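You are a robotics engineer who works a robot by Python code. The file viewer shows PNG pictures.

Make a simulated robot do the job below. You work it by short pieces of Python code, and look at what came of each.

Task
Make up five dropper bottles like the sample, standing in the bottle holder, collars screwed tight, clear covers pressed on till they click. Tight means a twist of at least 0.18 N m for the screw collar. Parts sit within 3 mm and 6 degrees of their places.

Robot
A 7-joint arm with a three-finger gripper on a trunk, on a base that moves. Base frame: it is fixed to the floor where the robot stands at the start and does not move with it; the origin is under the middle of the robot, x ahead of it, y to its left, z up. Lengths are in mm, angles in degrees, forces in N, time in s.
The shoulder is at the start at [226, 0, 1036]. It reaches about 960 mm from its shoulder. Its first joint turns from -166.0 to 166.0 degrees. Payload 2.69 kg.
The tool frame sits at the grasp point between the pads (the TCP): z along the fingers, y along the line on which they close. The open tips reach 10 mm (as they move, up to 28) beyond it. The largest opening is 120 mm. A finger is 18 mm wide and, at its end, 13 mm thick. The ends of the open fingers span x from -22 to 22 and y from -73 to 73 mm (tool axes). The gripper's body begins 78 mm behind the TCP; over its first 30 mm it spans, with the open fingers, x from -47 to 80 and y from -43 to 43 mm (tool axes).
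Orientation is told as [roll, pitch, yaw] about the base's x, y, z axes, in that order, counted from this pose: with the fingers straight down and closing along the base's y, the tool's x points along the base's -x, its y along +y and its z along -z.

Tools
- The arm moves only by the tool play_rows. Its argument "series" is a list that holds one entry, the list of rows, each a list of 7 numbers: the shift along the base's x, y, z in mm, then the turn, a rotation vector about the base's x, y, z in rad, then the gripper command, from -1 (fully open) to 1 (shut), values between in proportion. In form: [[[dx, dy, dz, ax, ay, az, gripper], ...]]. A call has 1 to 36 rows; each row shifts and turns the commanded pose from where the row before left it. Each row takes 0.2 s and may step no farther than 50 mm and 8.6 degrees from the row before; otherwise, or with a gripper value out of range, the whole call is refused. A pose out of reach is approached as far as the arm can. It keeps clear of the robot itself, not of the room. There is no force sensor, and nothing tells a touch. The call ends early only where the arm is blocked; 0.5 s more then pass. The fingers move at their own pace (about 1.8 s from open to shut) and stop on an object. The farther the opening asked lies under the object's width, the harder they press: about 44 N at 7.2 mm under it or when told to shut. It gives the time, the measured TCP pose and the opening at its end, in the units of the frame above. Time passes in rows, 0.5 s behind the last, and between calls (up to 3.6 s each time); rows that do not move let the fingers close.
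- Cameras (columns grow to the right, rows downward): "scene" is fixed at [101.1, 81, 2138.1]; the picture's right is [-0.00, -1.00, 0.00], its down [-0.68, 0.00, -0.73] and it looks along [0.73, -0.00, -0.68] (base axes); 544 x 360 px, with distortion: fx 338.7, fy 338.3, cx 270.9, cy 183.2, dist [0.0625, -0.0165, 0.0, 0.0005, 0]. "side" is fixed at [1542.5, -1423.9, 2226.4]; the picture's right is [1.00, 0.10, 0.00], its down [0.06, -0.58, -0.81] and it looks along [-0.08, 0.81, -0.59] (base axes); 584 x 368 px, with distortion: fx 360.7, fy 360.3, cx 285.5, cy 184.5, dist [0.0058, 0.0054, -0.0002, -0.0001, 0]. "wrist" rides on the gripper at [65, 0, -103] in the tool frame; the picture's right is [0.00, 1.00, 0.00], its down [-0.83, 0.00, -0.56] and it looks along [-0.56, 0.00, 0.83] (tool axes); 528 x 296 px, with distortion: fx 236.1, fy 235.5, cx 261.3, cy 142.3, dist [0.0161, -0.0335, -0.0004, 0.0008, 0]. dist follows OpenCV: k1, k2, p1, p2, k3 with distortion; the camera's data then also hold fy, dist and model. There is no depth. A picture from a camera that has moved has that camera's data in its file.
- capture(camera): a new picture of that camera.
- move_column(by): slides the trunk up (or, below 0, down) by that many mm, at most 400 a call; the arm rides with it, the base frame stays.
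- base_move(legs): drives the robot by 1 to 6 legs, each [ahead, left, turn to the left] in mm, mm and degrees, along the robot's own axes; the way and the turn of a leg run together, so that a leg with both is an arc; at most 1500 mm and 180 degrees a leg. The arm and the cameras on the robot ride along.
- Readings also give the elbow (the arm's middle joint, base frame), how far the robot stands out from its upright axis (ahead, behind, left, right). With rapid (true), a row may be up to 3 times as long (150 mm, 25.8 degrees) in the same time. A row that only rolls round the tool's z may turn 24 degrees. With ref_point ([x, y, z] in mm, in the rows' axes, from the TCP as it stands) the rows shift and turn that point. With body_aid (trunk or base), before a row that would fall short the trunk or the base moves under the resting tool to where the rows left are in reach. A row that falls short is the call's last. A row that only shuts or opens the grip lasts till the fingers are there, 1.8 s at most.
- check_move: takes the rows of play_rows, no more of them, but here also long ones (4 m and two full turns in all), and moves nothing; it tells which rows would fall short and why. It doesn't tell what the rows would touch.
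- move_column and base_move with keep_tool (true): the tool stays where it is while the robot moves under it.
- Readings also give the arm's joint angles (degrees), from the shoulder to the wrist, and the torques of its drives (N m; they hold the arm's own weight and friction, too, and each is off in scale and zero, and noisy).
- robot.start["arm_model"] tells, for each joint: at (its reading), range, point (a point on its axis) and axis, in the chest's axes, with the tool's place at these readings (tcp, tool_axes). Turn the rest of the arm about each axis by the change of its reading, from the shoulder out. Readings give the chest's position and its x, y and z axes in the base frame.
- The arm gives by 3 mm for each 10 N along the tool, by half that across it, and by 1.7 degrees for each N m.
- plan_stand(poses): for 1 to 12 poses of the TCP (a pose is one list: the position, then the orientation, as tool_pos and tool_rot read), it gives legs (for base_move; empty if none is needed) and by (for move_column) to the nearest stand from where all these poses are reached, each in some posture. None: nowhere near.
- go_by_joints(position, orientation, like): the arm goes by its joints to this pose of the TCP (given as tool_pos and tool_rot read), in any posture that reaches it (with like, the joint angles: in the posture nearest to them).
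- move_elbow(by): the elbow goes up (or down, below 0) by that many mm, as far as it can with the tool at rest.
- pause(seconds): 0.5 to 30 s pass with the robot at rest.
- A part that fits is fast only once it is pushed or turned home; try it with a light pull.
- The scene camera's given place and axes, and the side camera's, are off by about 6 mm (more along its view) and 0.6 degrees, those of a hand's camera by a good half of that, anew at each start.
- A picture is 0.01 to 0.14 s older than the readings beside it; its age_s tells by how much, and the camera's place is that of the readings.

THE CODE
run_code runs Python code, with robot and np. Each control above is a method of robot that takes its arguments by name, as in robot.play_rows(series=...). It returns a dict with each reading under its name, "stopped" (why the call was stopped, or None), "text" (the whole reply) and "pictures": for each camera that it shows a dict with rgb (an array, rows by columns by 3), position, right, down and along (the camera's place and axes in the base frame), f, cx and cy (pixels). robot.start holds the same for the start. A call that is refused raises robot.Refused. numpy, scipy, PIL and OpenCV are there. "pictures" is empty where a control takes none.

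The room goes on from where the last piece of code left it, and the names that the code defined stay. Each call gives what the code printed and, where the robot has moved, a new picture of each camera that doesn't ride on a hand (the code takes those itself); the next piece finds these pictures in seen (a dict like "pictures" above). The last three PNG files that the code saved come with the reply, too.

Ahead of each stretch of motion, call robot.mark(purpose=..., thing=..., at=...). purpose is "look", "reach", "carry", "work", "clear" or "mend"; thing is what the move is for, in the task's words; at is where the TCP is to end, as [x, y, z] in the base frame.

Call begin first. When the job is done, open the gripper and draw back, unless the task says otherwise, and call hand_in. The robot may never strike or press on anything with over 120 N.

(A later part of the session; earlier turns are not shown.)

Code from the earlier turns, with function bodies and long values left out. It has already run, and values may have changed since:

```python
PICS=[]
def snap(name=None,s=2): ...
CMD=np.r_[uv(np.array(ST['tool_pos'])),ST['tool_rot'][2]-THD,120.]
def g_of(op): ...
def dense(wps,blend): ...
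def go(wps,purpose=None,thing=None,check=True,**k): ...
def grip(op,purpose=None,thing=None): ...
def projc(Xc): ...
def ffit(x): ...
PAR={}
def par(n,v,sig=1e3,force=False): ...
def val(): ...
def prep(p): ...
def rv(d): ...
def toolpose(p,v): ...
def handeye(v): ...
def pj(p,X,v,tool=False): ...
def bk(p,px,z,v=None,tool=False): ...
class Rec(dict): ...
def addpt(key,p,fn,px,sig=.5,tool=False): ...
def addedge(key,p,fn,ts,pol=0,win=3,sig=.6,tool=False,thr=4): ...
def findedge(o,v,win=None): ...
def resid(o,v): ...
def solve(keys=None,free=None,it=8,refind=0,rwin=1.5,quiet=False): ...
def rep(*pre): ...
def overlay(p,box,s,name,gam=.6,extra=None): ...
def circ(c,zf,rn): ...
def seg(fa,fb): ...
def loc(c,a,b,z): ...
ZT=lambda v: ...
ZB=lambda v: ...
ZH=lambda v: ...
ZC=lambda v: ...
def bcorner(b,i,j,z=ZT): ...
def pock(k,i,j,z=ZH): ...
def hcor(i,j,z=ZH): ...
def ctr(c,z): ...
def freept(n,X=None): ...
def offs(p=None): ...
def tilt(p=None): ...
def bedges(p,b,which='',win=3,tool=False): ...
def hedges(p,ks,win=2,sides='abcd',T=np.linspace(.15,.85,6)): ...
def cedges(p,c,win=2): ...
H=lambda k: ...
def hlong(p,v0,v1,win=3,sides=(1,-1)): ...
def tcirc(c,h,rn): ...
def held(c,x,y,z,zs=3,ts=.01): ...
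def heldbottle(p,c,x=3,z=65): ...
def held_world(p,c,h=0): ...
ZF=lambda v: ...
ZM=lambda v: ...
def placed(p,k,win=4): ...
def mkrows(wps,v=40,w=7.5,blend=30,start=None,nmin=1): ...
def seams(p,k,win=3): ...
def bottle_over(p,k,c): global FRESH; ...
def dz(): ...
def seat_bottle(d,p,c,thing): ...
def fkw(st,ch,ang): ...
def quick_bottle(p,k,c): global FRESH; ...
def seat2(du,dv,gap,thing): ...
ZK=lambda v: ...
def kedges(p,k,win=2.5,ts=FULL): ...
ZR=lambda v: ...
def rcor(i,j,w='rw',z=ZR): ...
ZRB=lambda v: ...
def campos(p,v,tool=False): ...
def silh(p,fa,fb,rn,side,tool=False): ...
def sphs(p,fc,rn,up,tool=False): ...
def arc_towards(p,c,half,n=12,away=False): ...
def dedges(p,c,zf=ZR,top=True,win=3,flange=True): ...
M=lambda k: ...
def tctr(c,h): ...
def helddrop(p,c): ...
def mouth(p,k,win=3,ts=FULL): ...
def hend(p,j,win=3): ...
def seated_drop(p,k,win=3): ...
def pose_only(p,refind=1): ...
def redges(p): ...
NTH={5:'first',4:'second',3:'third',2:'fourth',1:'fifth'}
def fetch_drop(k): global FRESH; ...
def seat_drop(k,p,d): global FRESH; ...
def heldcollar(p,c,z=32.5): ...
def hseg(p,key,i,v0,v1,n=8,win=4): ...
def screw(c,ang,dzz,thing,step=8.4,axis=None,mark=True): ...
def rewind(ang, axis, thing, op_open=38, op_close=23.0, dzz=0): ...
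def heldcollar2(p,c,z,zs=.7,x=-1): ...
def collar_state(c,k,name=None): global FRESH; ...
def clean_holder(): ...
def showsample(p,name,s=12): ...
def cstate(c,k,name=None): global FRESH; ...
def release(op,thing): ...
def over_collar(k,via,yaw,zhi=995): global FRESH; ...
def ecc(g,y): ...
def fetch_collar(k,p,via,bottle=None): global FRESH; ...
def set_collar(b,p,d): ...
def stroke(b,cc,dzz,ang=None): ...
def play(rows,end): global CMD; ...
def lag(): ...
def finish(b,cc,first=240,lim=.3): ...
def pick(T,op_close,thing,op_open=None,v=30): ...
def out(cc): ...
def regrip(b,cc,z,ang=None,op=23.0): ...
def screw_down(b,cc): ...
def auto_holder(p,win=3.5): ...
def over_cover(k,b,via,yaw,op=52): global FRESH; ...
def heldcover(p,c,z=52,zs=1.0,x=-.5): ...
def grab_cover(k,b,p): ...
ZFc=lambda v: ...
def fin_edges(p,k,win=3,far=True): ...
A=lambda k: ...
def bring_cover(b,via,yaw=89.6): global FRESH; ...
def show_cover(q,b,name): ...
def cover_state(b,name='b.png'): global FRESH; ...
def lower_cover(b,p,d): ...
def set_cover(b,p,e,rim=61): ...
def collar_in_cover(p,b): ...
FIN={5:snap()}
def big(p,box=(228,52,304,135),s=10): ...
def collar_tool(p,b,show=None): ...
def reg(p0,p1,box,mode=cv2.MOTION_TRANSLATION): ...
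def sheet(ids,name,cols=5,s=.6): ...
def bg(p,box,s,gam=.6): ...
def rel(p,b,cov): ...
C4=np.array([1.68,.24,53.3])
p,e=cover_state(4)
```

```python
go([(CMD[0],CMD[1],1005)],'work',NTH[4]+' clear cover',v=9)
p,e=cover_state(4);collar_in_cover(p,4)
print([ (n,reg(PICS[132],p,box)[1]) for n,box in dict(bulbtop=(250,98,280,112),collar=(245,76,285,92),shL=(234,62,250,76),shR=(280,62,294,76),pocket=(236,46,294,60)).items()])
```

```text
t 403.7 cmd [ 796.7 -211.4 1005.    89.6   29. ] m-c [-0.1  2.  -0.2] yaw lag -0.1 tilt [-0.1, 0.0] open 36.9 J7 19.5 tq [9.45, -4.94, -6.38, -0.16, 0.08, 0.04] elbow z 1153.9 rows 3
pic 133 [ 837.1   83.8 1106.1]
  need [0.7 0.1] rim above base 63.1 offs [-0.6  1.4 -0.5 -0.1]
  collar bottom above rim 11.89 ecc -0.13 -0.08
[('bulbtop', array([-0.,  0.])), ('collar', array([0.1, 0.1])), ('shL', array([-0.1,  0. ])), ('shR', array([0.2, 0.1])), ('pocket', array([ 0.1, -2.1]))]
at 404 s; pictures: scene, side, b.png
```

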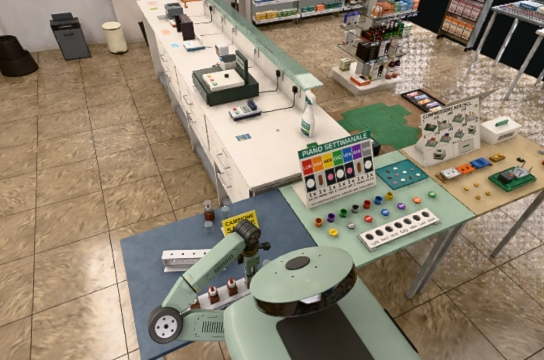

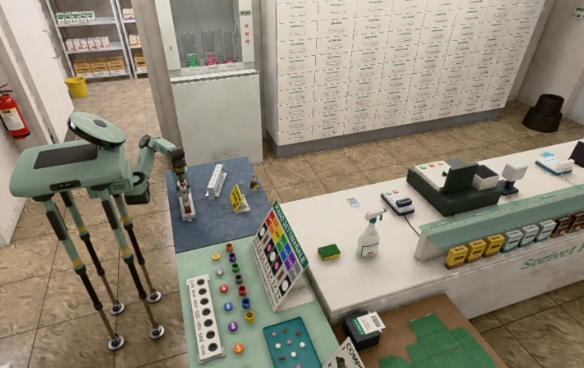

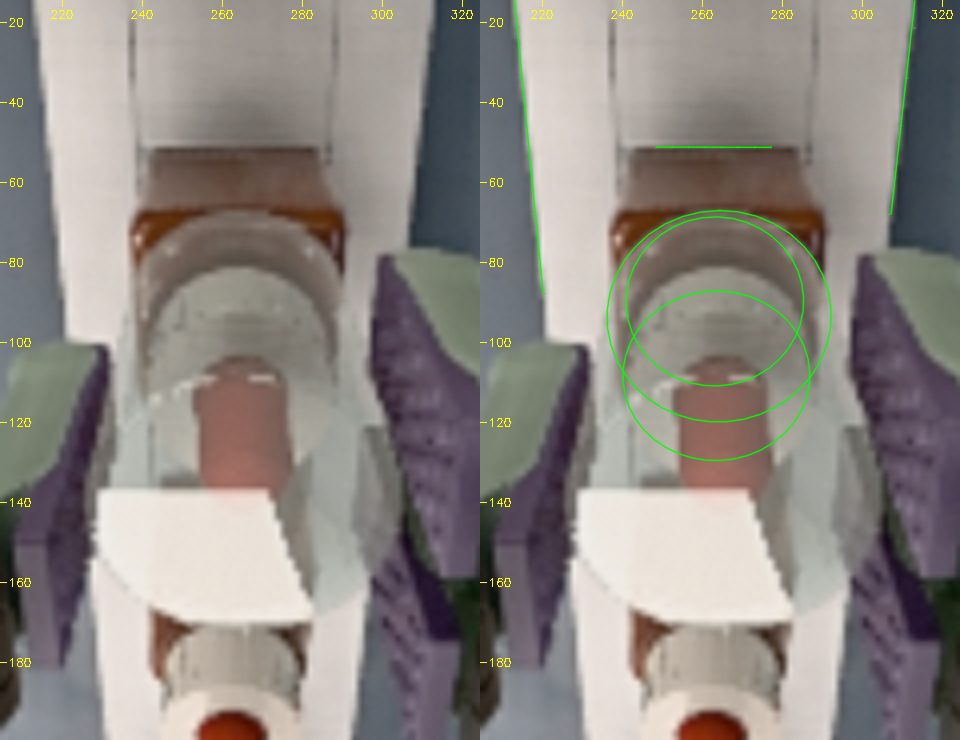

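```python
go([(CMD[0]+.4,CMD[1],998)],'work',NTH[4]+' clear cover',v=6)
release(52,NTH[4]+' clear cover')
FIN['c4']=snap('a.png')
p=over_cover(1,3,[(880,-230,1050,90)],90)
```

```text
t 404.5 cmd [ 797.1 -211.4  998.    89.6   29. ] m-c [ 1.3 -0.   0.3] yaw lag 0.1 tilt [0.0, -0.2] open 36.9 J7 19.4 tq [9.43, -5.48, -6.55, 0.13, -0.28, 0.01] elbow z 1151.2 rows 3
t 405.3 cmd [ 797.1 -211.4  998.    89.6   52. ] m-c [1.4 1.3 0.4] yaw lag 0.1 tilt [0.0, -0.2] open 51.6 J7 19.4 tq [8.77, -5.46, -5.98, -0.09, 0.02, 0.05] elbow z 1151.2 rows 1
pic 134 [ 839.3   84.9 1100.5]
t 407.4 cmd [ 940.  -244.5  982.    90.    52. ] m-c [ 1.9 -0.2 -3.4] yaw lag 0.1 tilt [0.0, -0.2] open 51.6 J7 26.3 tq [11.5, -8.07, -4.27, -0.06, -0.07, -0.02] elbow z 1158.6 rows 8
pic 135 [ 987.3  114.2 1081. ]
k1u=940.03(0.12)  k1v=-244.46(0.12)
offs [ 2.2 -0.6 -3.1 -0. ]
at 407 s; pictures: scene, side, a.png, c.png, b.png
```

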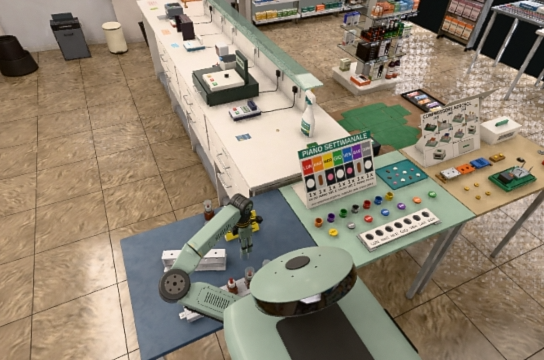

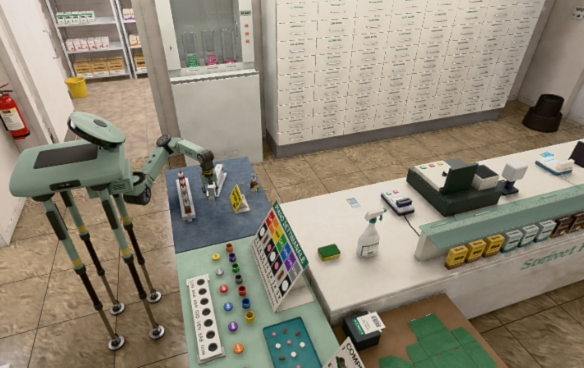

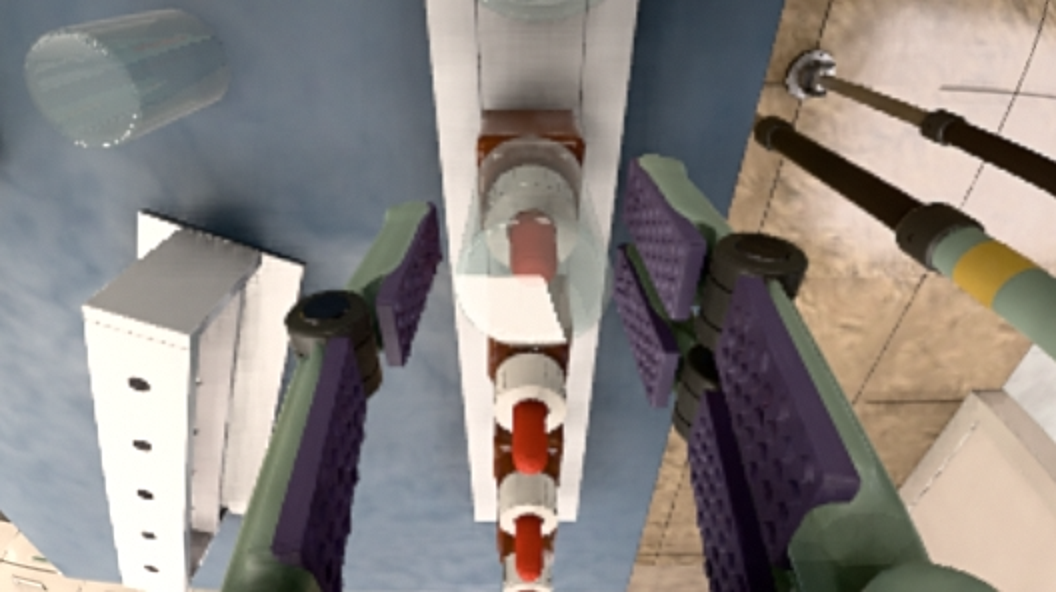

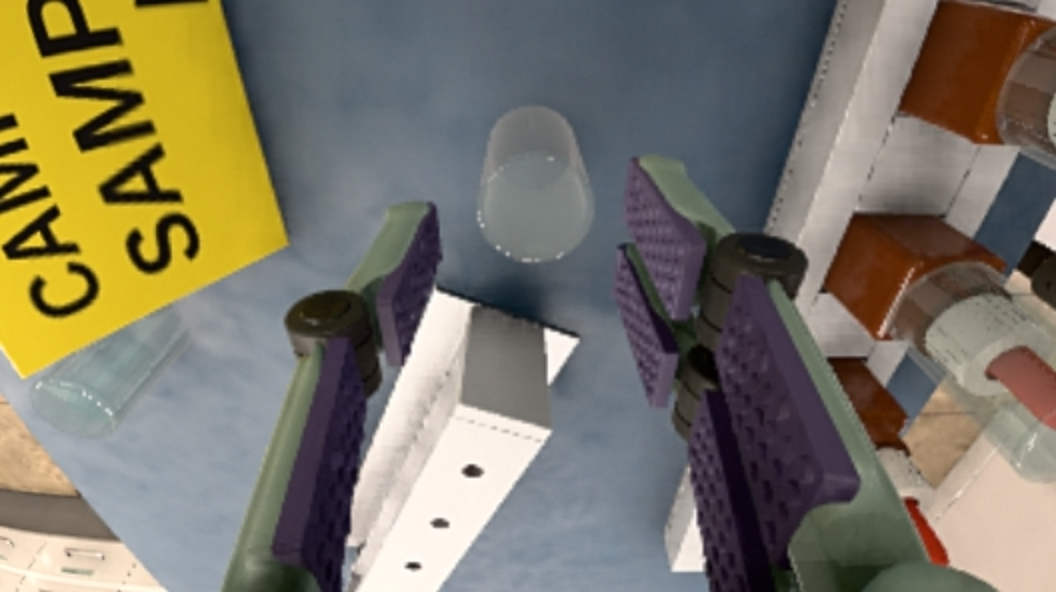

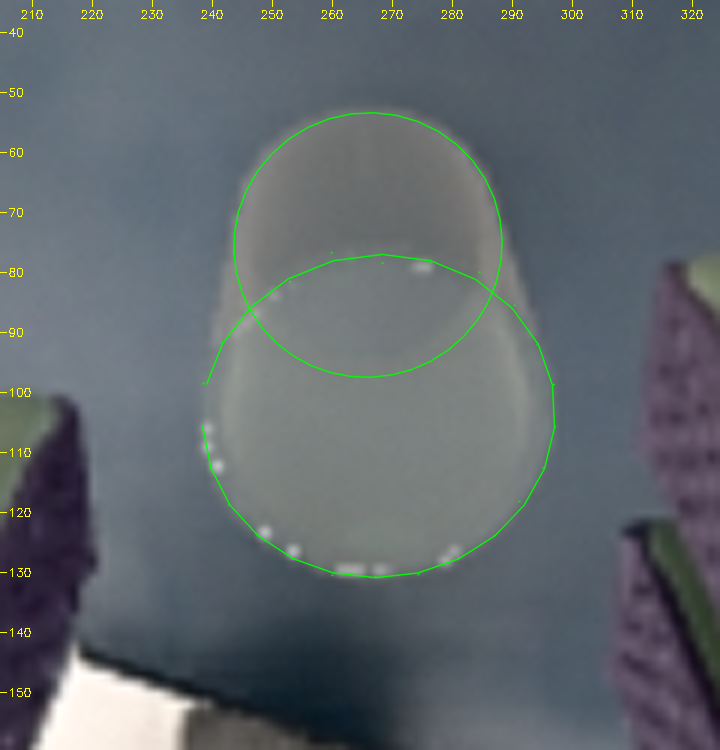

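```python
q=grab_cover(1,3,p)
p,d=bring_cover(3,[(905,-218,1078,90)])
collar_tool(p,3);heldcover(p,f'ww{p["id"]}',PAR['w3z'][0],.5,PAR['w3x'][0])
```

```text
t 410.1 cmd [ 939.  -244.6  936.    90.    29. ] m-c [ 0.7 -0.6 -0.8] yaw lag 0.1 tilt [-0.1, -0.2] open 36.8 J7 25.0 tq [11.99, -7.81, -3.59, -0.14, 0.05, 0.02] elbow z 1143.3 rows 6
pic 136 [ 984.   112.9 1037.5]
w3x=0.24(0.16)  w3y=-0.14(0.15)  w3z=53.84(0.34)  w3sx=-0.01(0.00)  w3sy=0.00(0.00)  w3a=0.00(0.00)
t 412.4 cmd [ 797.4 -135.7 1062.2   89.6   29. ] m-c [-1.1  0.2 -0.5] yaw lag -0.1 tilt [-0.1, -0.2] open 36.8 J7 37.5 tq [9.41, -5.43, -6.84, -0.01, 0.09, 0.1] elbow z 1169.9 rows 9
pic 137 [ 807.8  152.5 1162.2]
need [   0.2    0.1 -119.7] offs [-0.2 -0.3 -1.3 -0.2] tilt [0.  0.3]
137 collar tool [ 0.5 -0.4 89. ] pred [ 0.3 -0.4 89. ] world-A [ 0.1 -0.1 84.6]
ww137x=0.05(0.18)  ww137y=0.02(0.15)  ww137z=54.20(0.33)  ww137sx=0.00(0.00)  ww137sy=0.00(0.00)  ww137a=0.00(0.00)
at 412 s; pictures: scene, side, a.png, c.png, b.png
```

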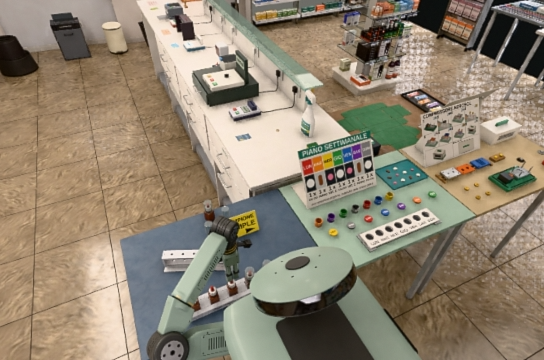

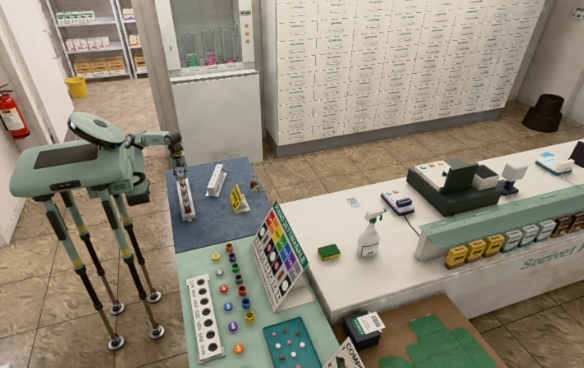

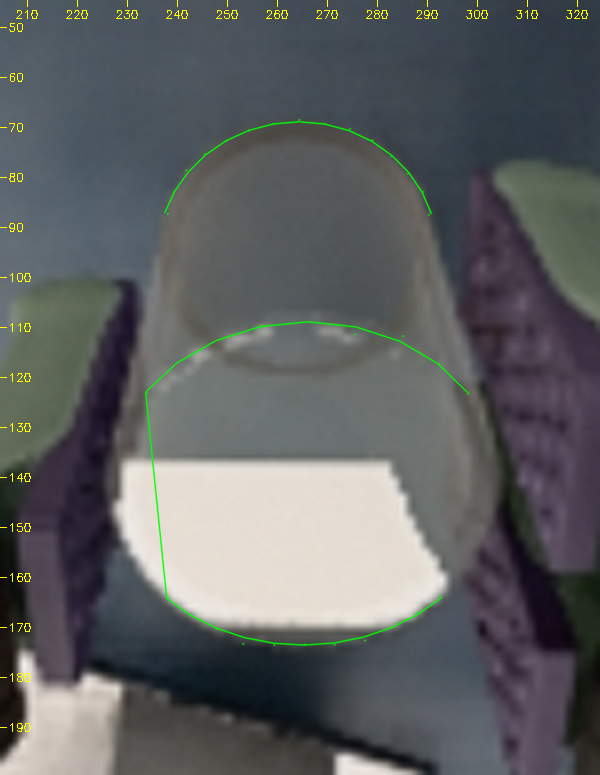

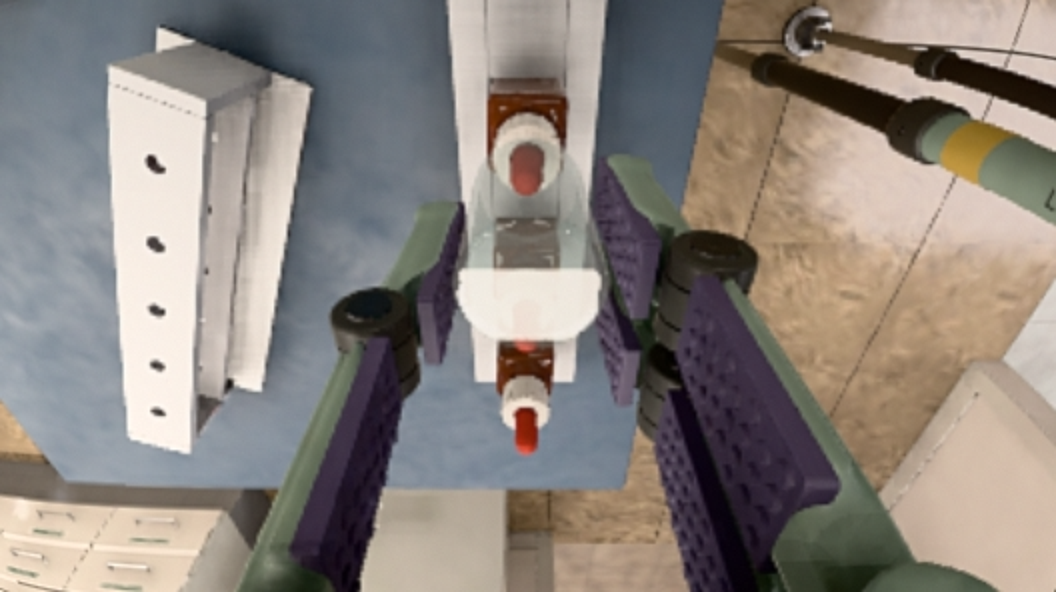

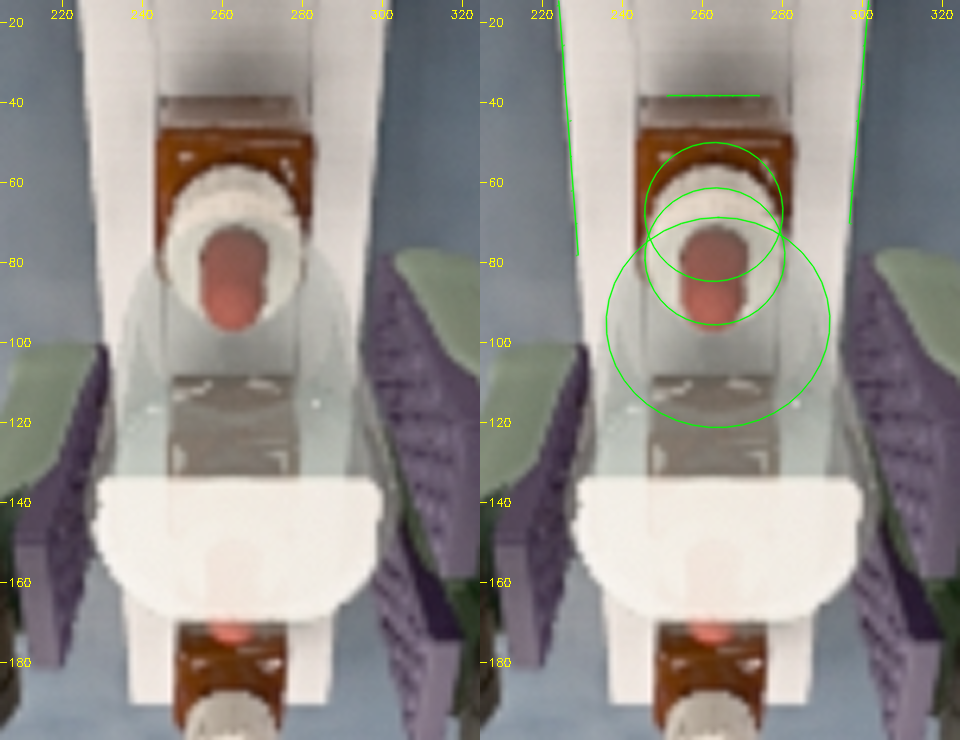

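```python
def rel2(p,b):
    X,W=collar_tool(p,b);v=val();R,t=toolpose(p,v)
    e=(R@np.r_[X[:2]-[v[f'w{b}x']-.45,-.07],0])[:2];print('  bottle from cover axis',np.round(e,2));return e
def lower2(b,p,d):
    X,W=collar_tool(p,b);o=offs(p);du,dv=d[:2]+.7*(W-A(b))[:2]+[0,-.45]+.4*o[:2];z0=A(b)[2]+PAR[f'w{b}z'][0]
    go([(CMD[0]+du,CMD[1]+dv,CMD[2]-8),(CMD[0]+du,CMD[1]+dv,z0+70.5)],'carry',NTH[b]+' clear cover',blend=4,v=12)
    q,e=cover_state(b);return q,e,rel2(q,b)
p,e,r=lower2(3,p,d)
```

```text
137 collar tool [ 0.5 -0.4 89. ] pred [ 0.3 -0.4 89. ] world-A [ 0.1 -0.1 84.6]
t 414.0 cmd [ 797.5 -136.3 1011.7   89.6   29. ] m-c [-0.6  0.5 -1.3] yaw lag -0.1 tilt [-0.2, -0.2] open 36.8 J7 36.4 tq [9.22, -5.45, -6.13, -0.09, -0.01, 0.08] elbow z 1143.7 rows 6
pic 138 [ 808.4  152.9 1112.4]
  need [-0.5 -0.7] rim above base 69.7 offs [ 0.2  1.1 -0.8 -0.2]
138 collar tool [ 0.3  0.5 39. ] pred [ 0.8  0.3 38.9] world-A [-0.1  0.6 84.5]
  bottle from cover axis [-0.5 -0.5]
at 414 s; pictures: scene, side, b.png
```

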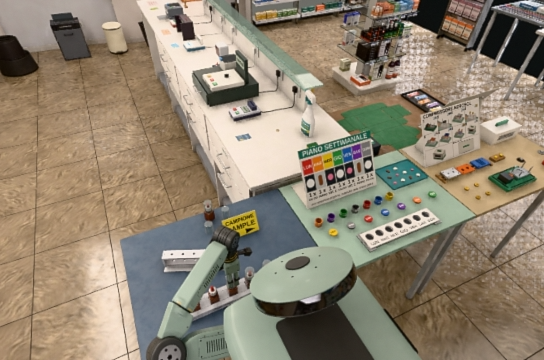

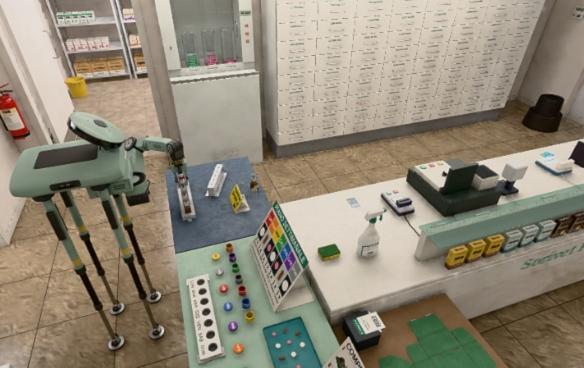

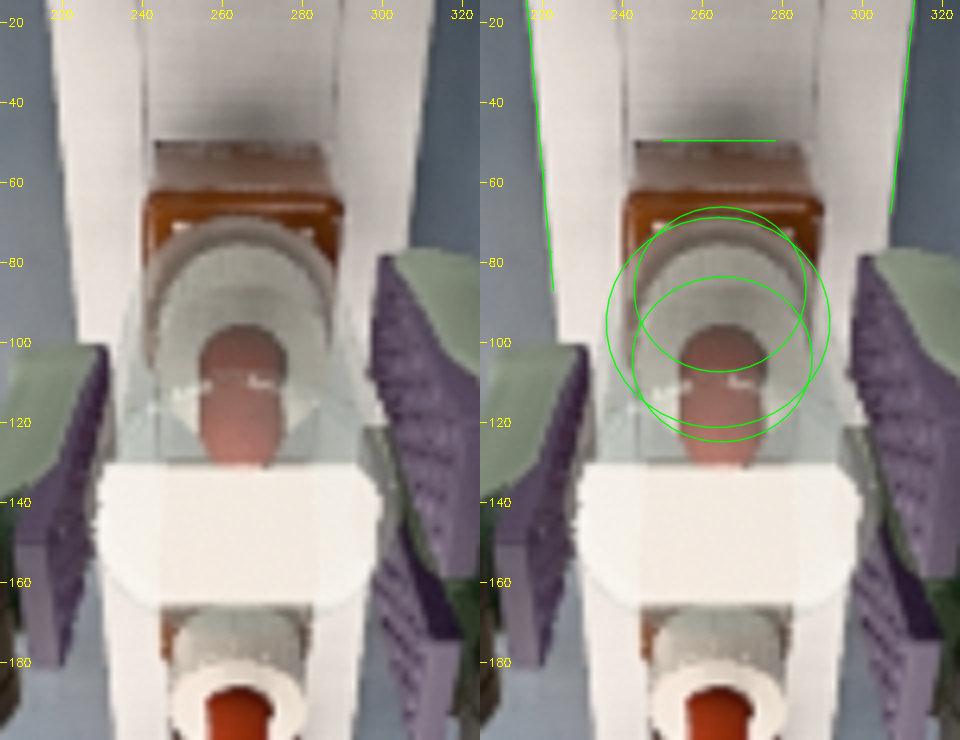

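```python
def set2(b,e,r,rim=65.3):
    go([(CMD[0]+r[0],CMD[1]+r[1],CMD[2]-.8),(CMD[0]+r[0],CMD[1]+r[1],CMD[2]+e[2]+rim)],'carry',NTH[b]+' clear cover',blend=.4,v=2.6)
    q,e=cover_state(b);return q,e,rel2(q,b)
p,e,r=set2(3,e,r)
```

```text
t 415.0 cmd [ 797.  -136.8 1007.3   89.6   29. ] m-c [-0.3  0.8  1.8] yaw lag 0.0 tilt [-0.2, 0.0] open 36.8 J7 36.3 tq [9.26, -4.27, -4.94, -0.18, 0.1, 0.06] elbow z 1144.8 rows 4
pic 139 [ 807.7  152.1 1111.4]
  need [-0.   0.3] rim above base 68.2 offs [ 0.2  0.6  2.  -0.2]
139 collar tool [ 0.   0.4 37.5] pred [-0.1 -0.2 37.4] world-A [-0.6 -0.1 84.5]
  bottle from cover axis [-0.5 -0.2]
at 415 s; pictures: scene, side, b.png
```

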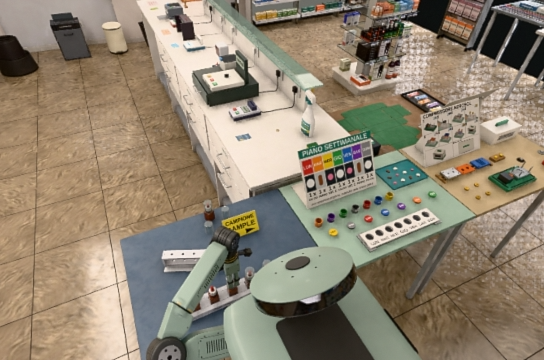

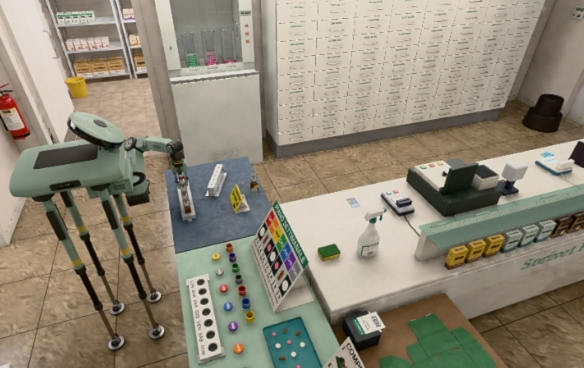

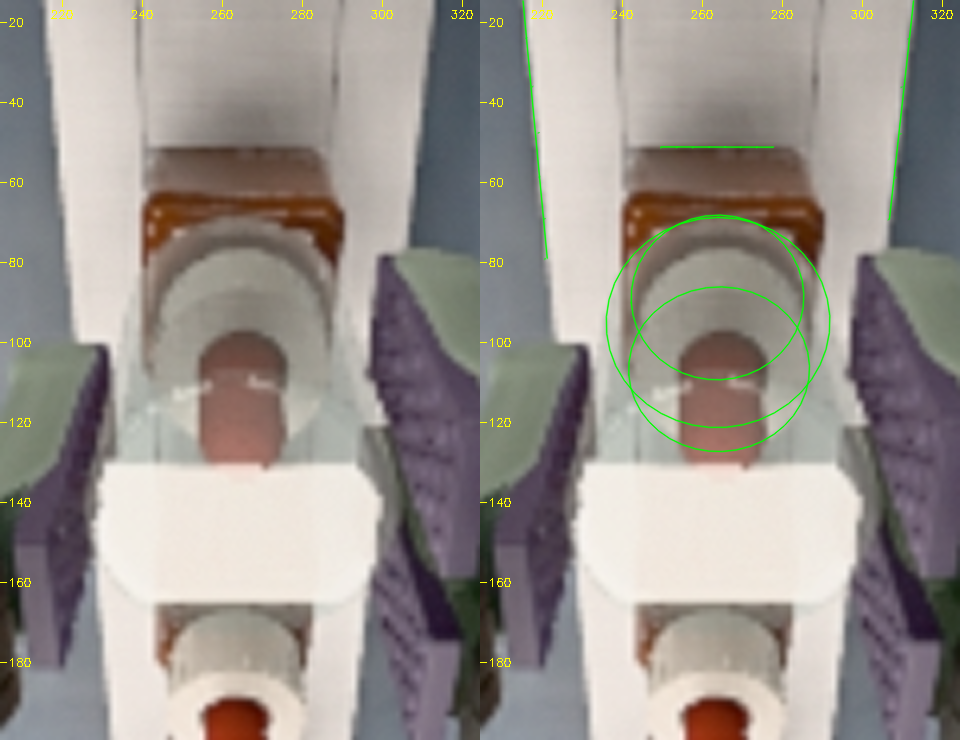

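```python
def sweep(b,r,e,z,L=2.8):
    n=r/np.linalg.norm(r)
    go([(CMD[0]+.6*n[0],CMD[1]+.6*n[1],z),(CMD[0]+L*n[0],CMD[1]+L*n[1],z)],'work',NTH[b]+' clear cover',blend=.5,v=1.8)
    q,e=cover_state(b);return q,e,rel2(q,b)
p,e,r=sweep(3,r,e,1008.9)
```

```text
t 416.1 cmd [ 794.5 -138.  1008.9   89.6   29. ] m-c [-0.3  0.6 -0.5] yaw lag -0.1 tilt [-0.3, -0.3] open 36.8 J7 35.8 tq [8.86, -5.6, -5.92, -0.18, 0.03, 0.07] elbow z 1143.2 rows 4
pic 140 [ 805.7  149.4 1110.6]
  need [3.2 1.4] rim above base 67.2 offs [-0.4  0.7 -0.5 -0.1]
140 collar tool [-1.  -0.4 36.5] pred [-1.2 -3.4 36.5] world-A [-3.  -0.2 84.6]
  bottle from cover axis [0.4 0.8]
at 416 s; pictures: scene, side, b.png
```

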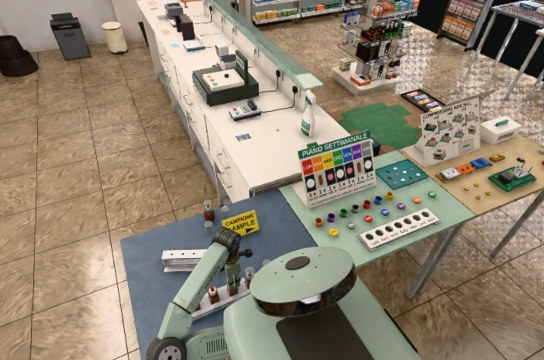

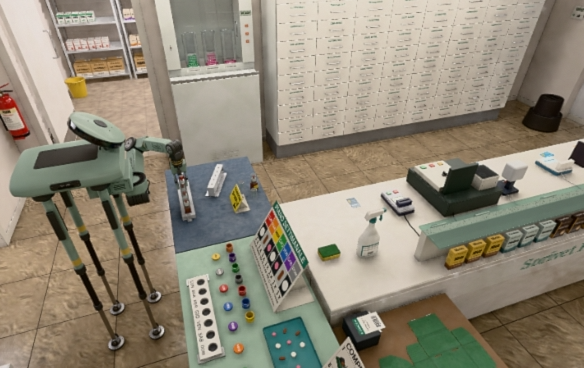

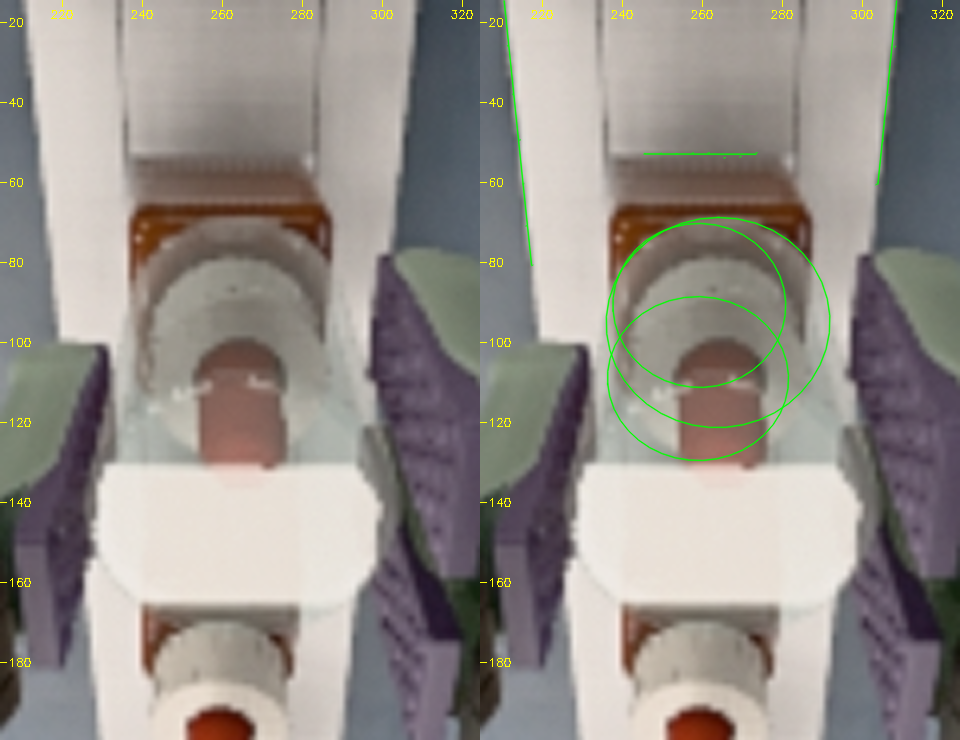

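```python
def press(b,e):
    zh=A(b)[2]+PAR[f'w{b}z'][0]+57.3
    du,dv=.85*e[:2]
    go([(CMD[0],CMD[1],min(CMD[2]-1,zh+7.5)),(CMD[0]+du,CMD[1]+dv,zh+3),(CMD[0]+du,CMD[1]+dv,zh-7)],'work',NTH[b]+' clear cover',blend=1.2,v=4)
    q,e=cover_state(b);h=collar_in_cover(q,b);return q,e,h,zh
def pull(b,q,zh):
    go([(CMD[0],CMD[1],zh+6.5)],'work',NTH[b]+' clear cover',v=9)
    p,e=cover_state(b,'a.png');h=collar_in_cover(p,b)
    print([(n,reg(q,p,box)[1]) for n,box in dict(bulbtop=(250,98,280,112),collar=(245,76,285,92),shL=(234,62,250,76),shR=(280,62,294,76),pocket=(236,46,294,60)).items()])
    return p,e,h
q,e,h,zh=press(3,e)
if h>11.2: p,e,h=pull(3,q,zh)
```

```text
t 417.8 cmd [ 797.2 -136.8  991.5   89.6   29. ] m-c [-1.3 -0.   7.2] yaw lag 0.0 tilt [-0.2, -0.2] open 36.8 J7 36.2 tq [8.21, 0.33, -0.9, -0.24, 0.18, -0.02] elbow z 1140.0 rows 7
pic 141 [ 806.9  150.7 1101.3]
  need [1.  0.4] rim above base 58.1 offs [-0.9  0.5  7.8 -0.1]
  collar bottom above rim 11.63 ecc -0.13 -0.08
t 418.6 cmd [ 797.2 -136.8 1005.    89.6   29. ] m-c [-0.2  1.1 -1. ] yaw lag -0.1 tilt [-0.1, -0.2] open 36.8 J7 36.3 tq [9.66, -5.35, -6.1, -0.13, 0.05, 0.06] elbow z 1144.5 rows 3
pic 142 [ 807.1  152.3 1106.3]
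  need [1.  0.2] rim above base 62.9 offs [-1.   0.7 -0.9 -0.2]
  collar bottom above rim 11.62 ecc -0.13 -0.03
[('bulbtop', array([0.1, 0. ])), ('collar', array([ 0., -0.])), ('shL', array([-0.1, -0.1])), ('shR', array([-0.1,  0.1])), ('pocket', array([ 0.1, -1.2]))]
at 419 s; pictures: scene, side, b.png, a.png
```

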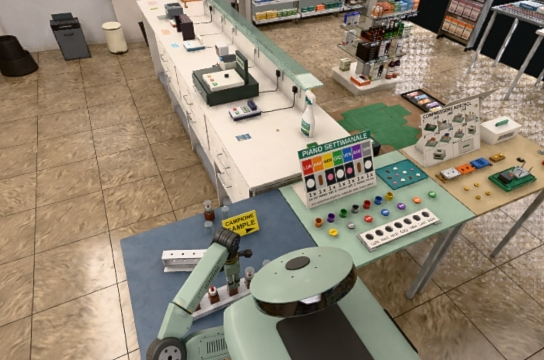

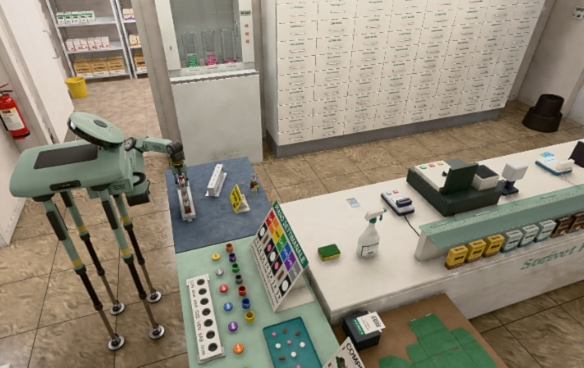

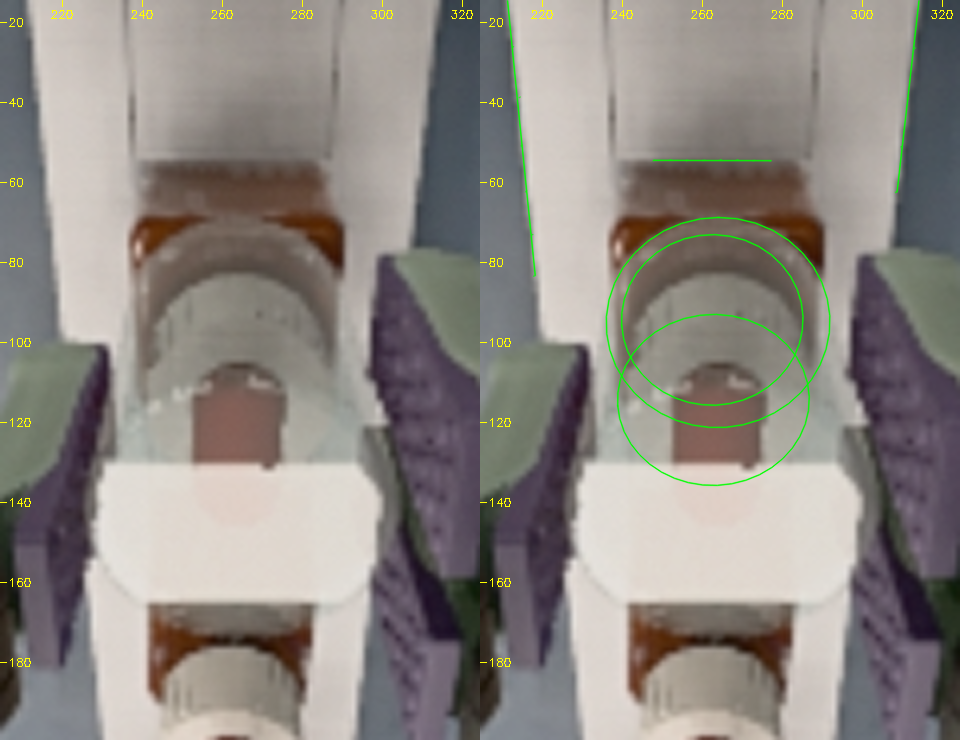

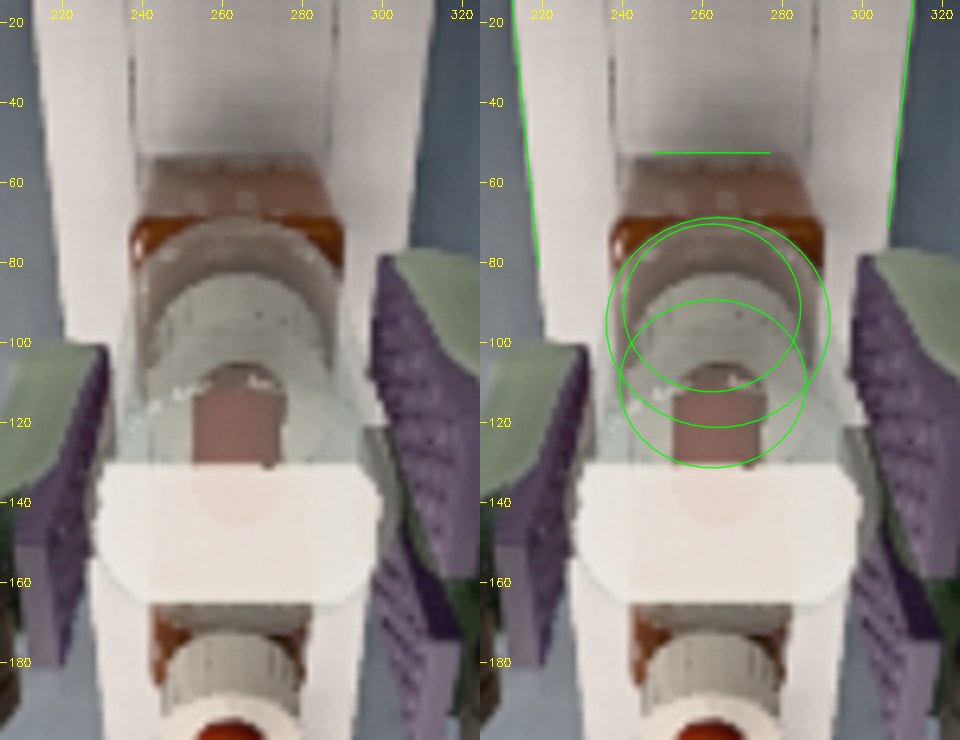

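```python
go([(CMD[0]+.7,CMD[1],998.8)],'work',NTH[3]+' clear cover',v=6)
release(52,NTH[3]+' clear cover')
FIN['c3']=snap('a.png')
p=over_cover(3,2,[(1175,-248,1052,90)],90)
```

```text
t 419.5 cmd [ 797.9 -136.8  998.8   89.6   29. ] m-c [-1.3  0.5  0.6] yaw lag -0.1 tilt [0.0, -0.1] open 36.8 J7 36.3 tq [9.29, -4.46, -5.01, 0.19, 0.24, 0.13] elbow z 1143.3 rows 3
t 420.2 cmd [ 797.9 -136.8  998.8   89.6   52. ] m-c [ 0.2  0.5 -1.1] yaw lag -0.2 tilt [-0.1, 0.0] open 51.6 J7 36.3 tq [9.87, -5.74, -5.62, -0.11, -0.03, 0.02] elbow z 1138.2 rows 1
pic 143 [ 807.5  151.1 1100.1]
t 423.4 cmd [1193.8 -251.2  982.    90.    52. ] m-c [-1.5 -0.8  1.7] yaw lag 0.0 tilt [0.0, -0.2] open 51.6 J7 57.5 tq [21.21, -7.15, -2.82, -0.13, -0.1, 0.01] elbow z 1148.9 rows 14
pic 144 [1214.5  213.8 1085.2]
k3u=1193.27(0.21)  k3v=-251.17(0.24)
offs [-0.8 -0.8  1.1 -0. ]
at 423 s; pictures: scene, side, a.png, c.png, b.png
```

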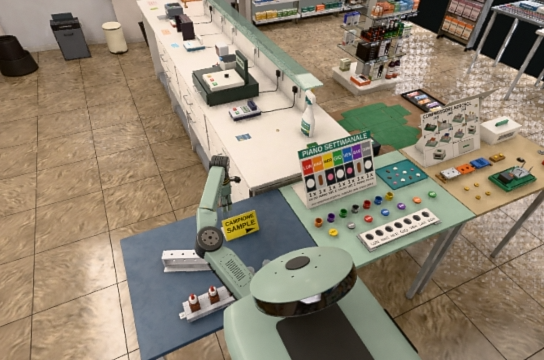

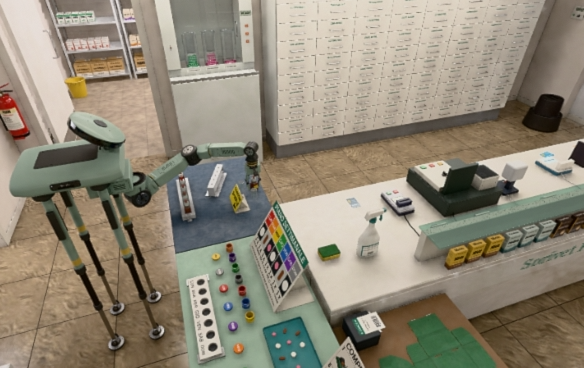

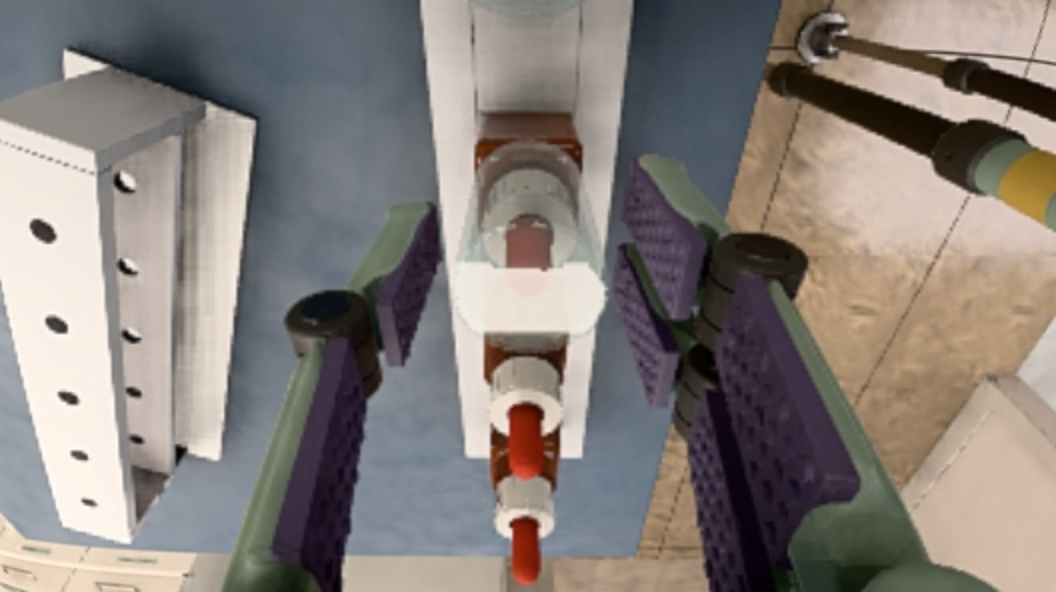

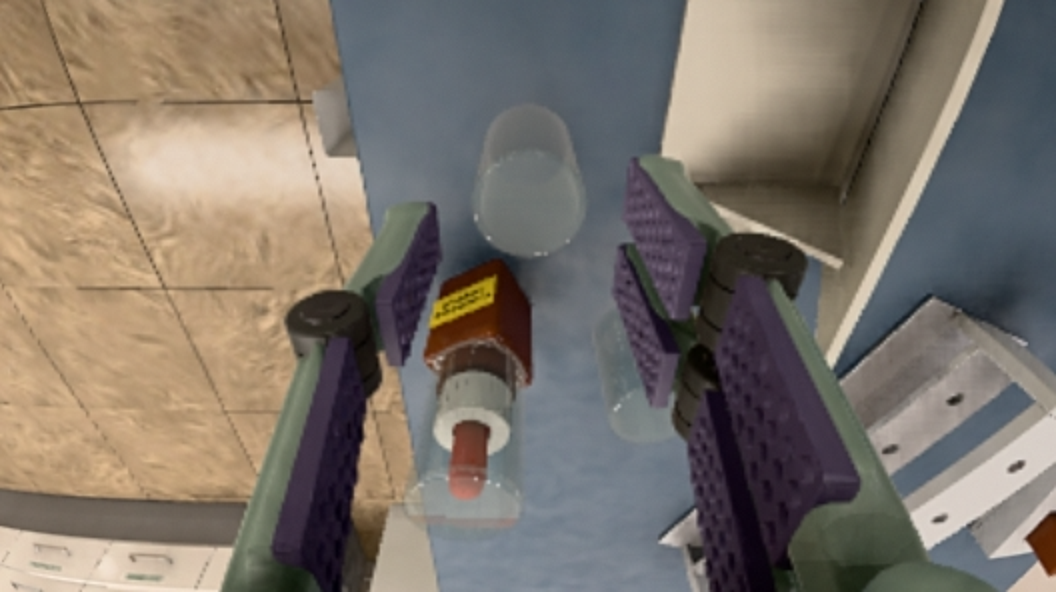

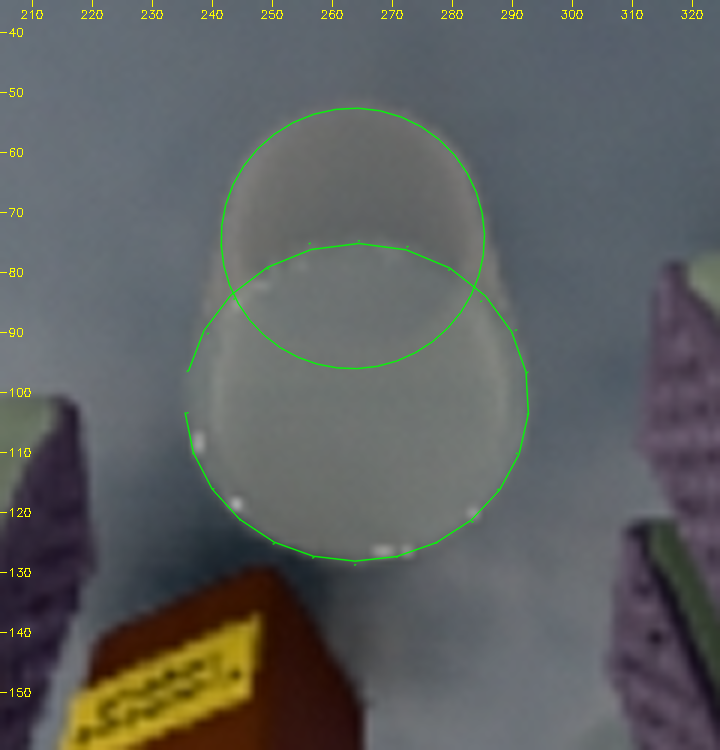

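```python
q=grab_cover(3,2,p)
p,d=bring_cover(2,[(1160,-238,1078,90)])
collar_tool(p,2);heldcover(p,f'ww{p["id"]}',PAR['w2z'][0],.5,PAR['w2x'][0])
```

```text
t 425.8 cmd [1194.  -251.2  934.1   90.    29. ] m-c [-0.2 -0.7 -0.7] yaw lag 0.0 tilt [-0.1, -0.2] open 36.9 J7 55.7 tq [20.74, -7.59, -2.4, -0.13, -0.02, 0.05] elbow z 1128.1 rows 6
pic 145 [1215.3  214.3 1035.6]
w2x=-1.81(0.18)  w2y=0.80(0.16)  w2z=52.72(0.34)  w2sx=0.01(0.00)  w2sy=-0.01(0.00)  w2a=0.00(0.00)
t 429.3 cmd [ 798.8  -62.4 1061.1   89.6   29. ] m-c [ 2.7  0.  -0.4] yaw lag 0.0 tilt [-0.1, 0.0] open 36.7 J7 53.5 tq [10.6, -6.19, -6.07, -0.14, 0.05, 0.01] elbow z 1167.0 rows 15
pic 146 [ 779.9  220.4 1162.1]
need [  -1.9   -0.4 -120.3] offs [ 1.9  0.3 -0.7 -0. ] tilt [0.1 0.1]
146 collar tool [-1.1  2.9 88.4] pred [-1.3  2.8 88.5] world-A [-0.1 -0.2 84.6]
ww146x=-1.00(0.22)  ww146y=0.55(0.18)  ww146z=52.50(0.34)  ww146sx=-0.00(0.00)  ww146sy=0.00(0.00)  ww146a=0.00(0.00)
at 429 s; pictures: scene, side, a.png, c.png, b.png
```

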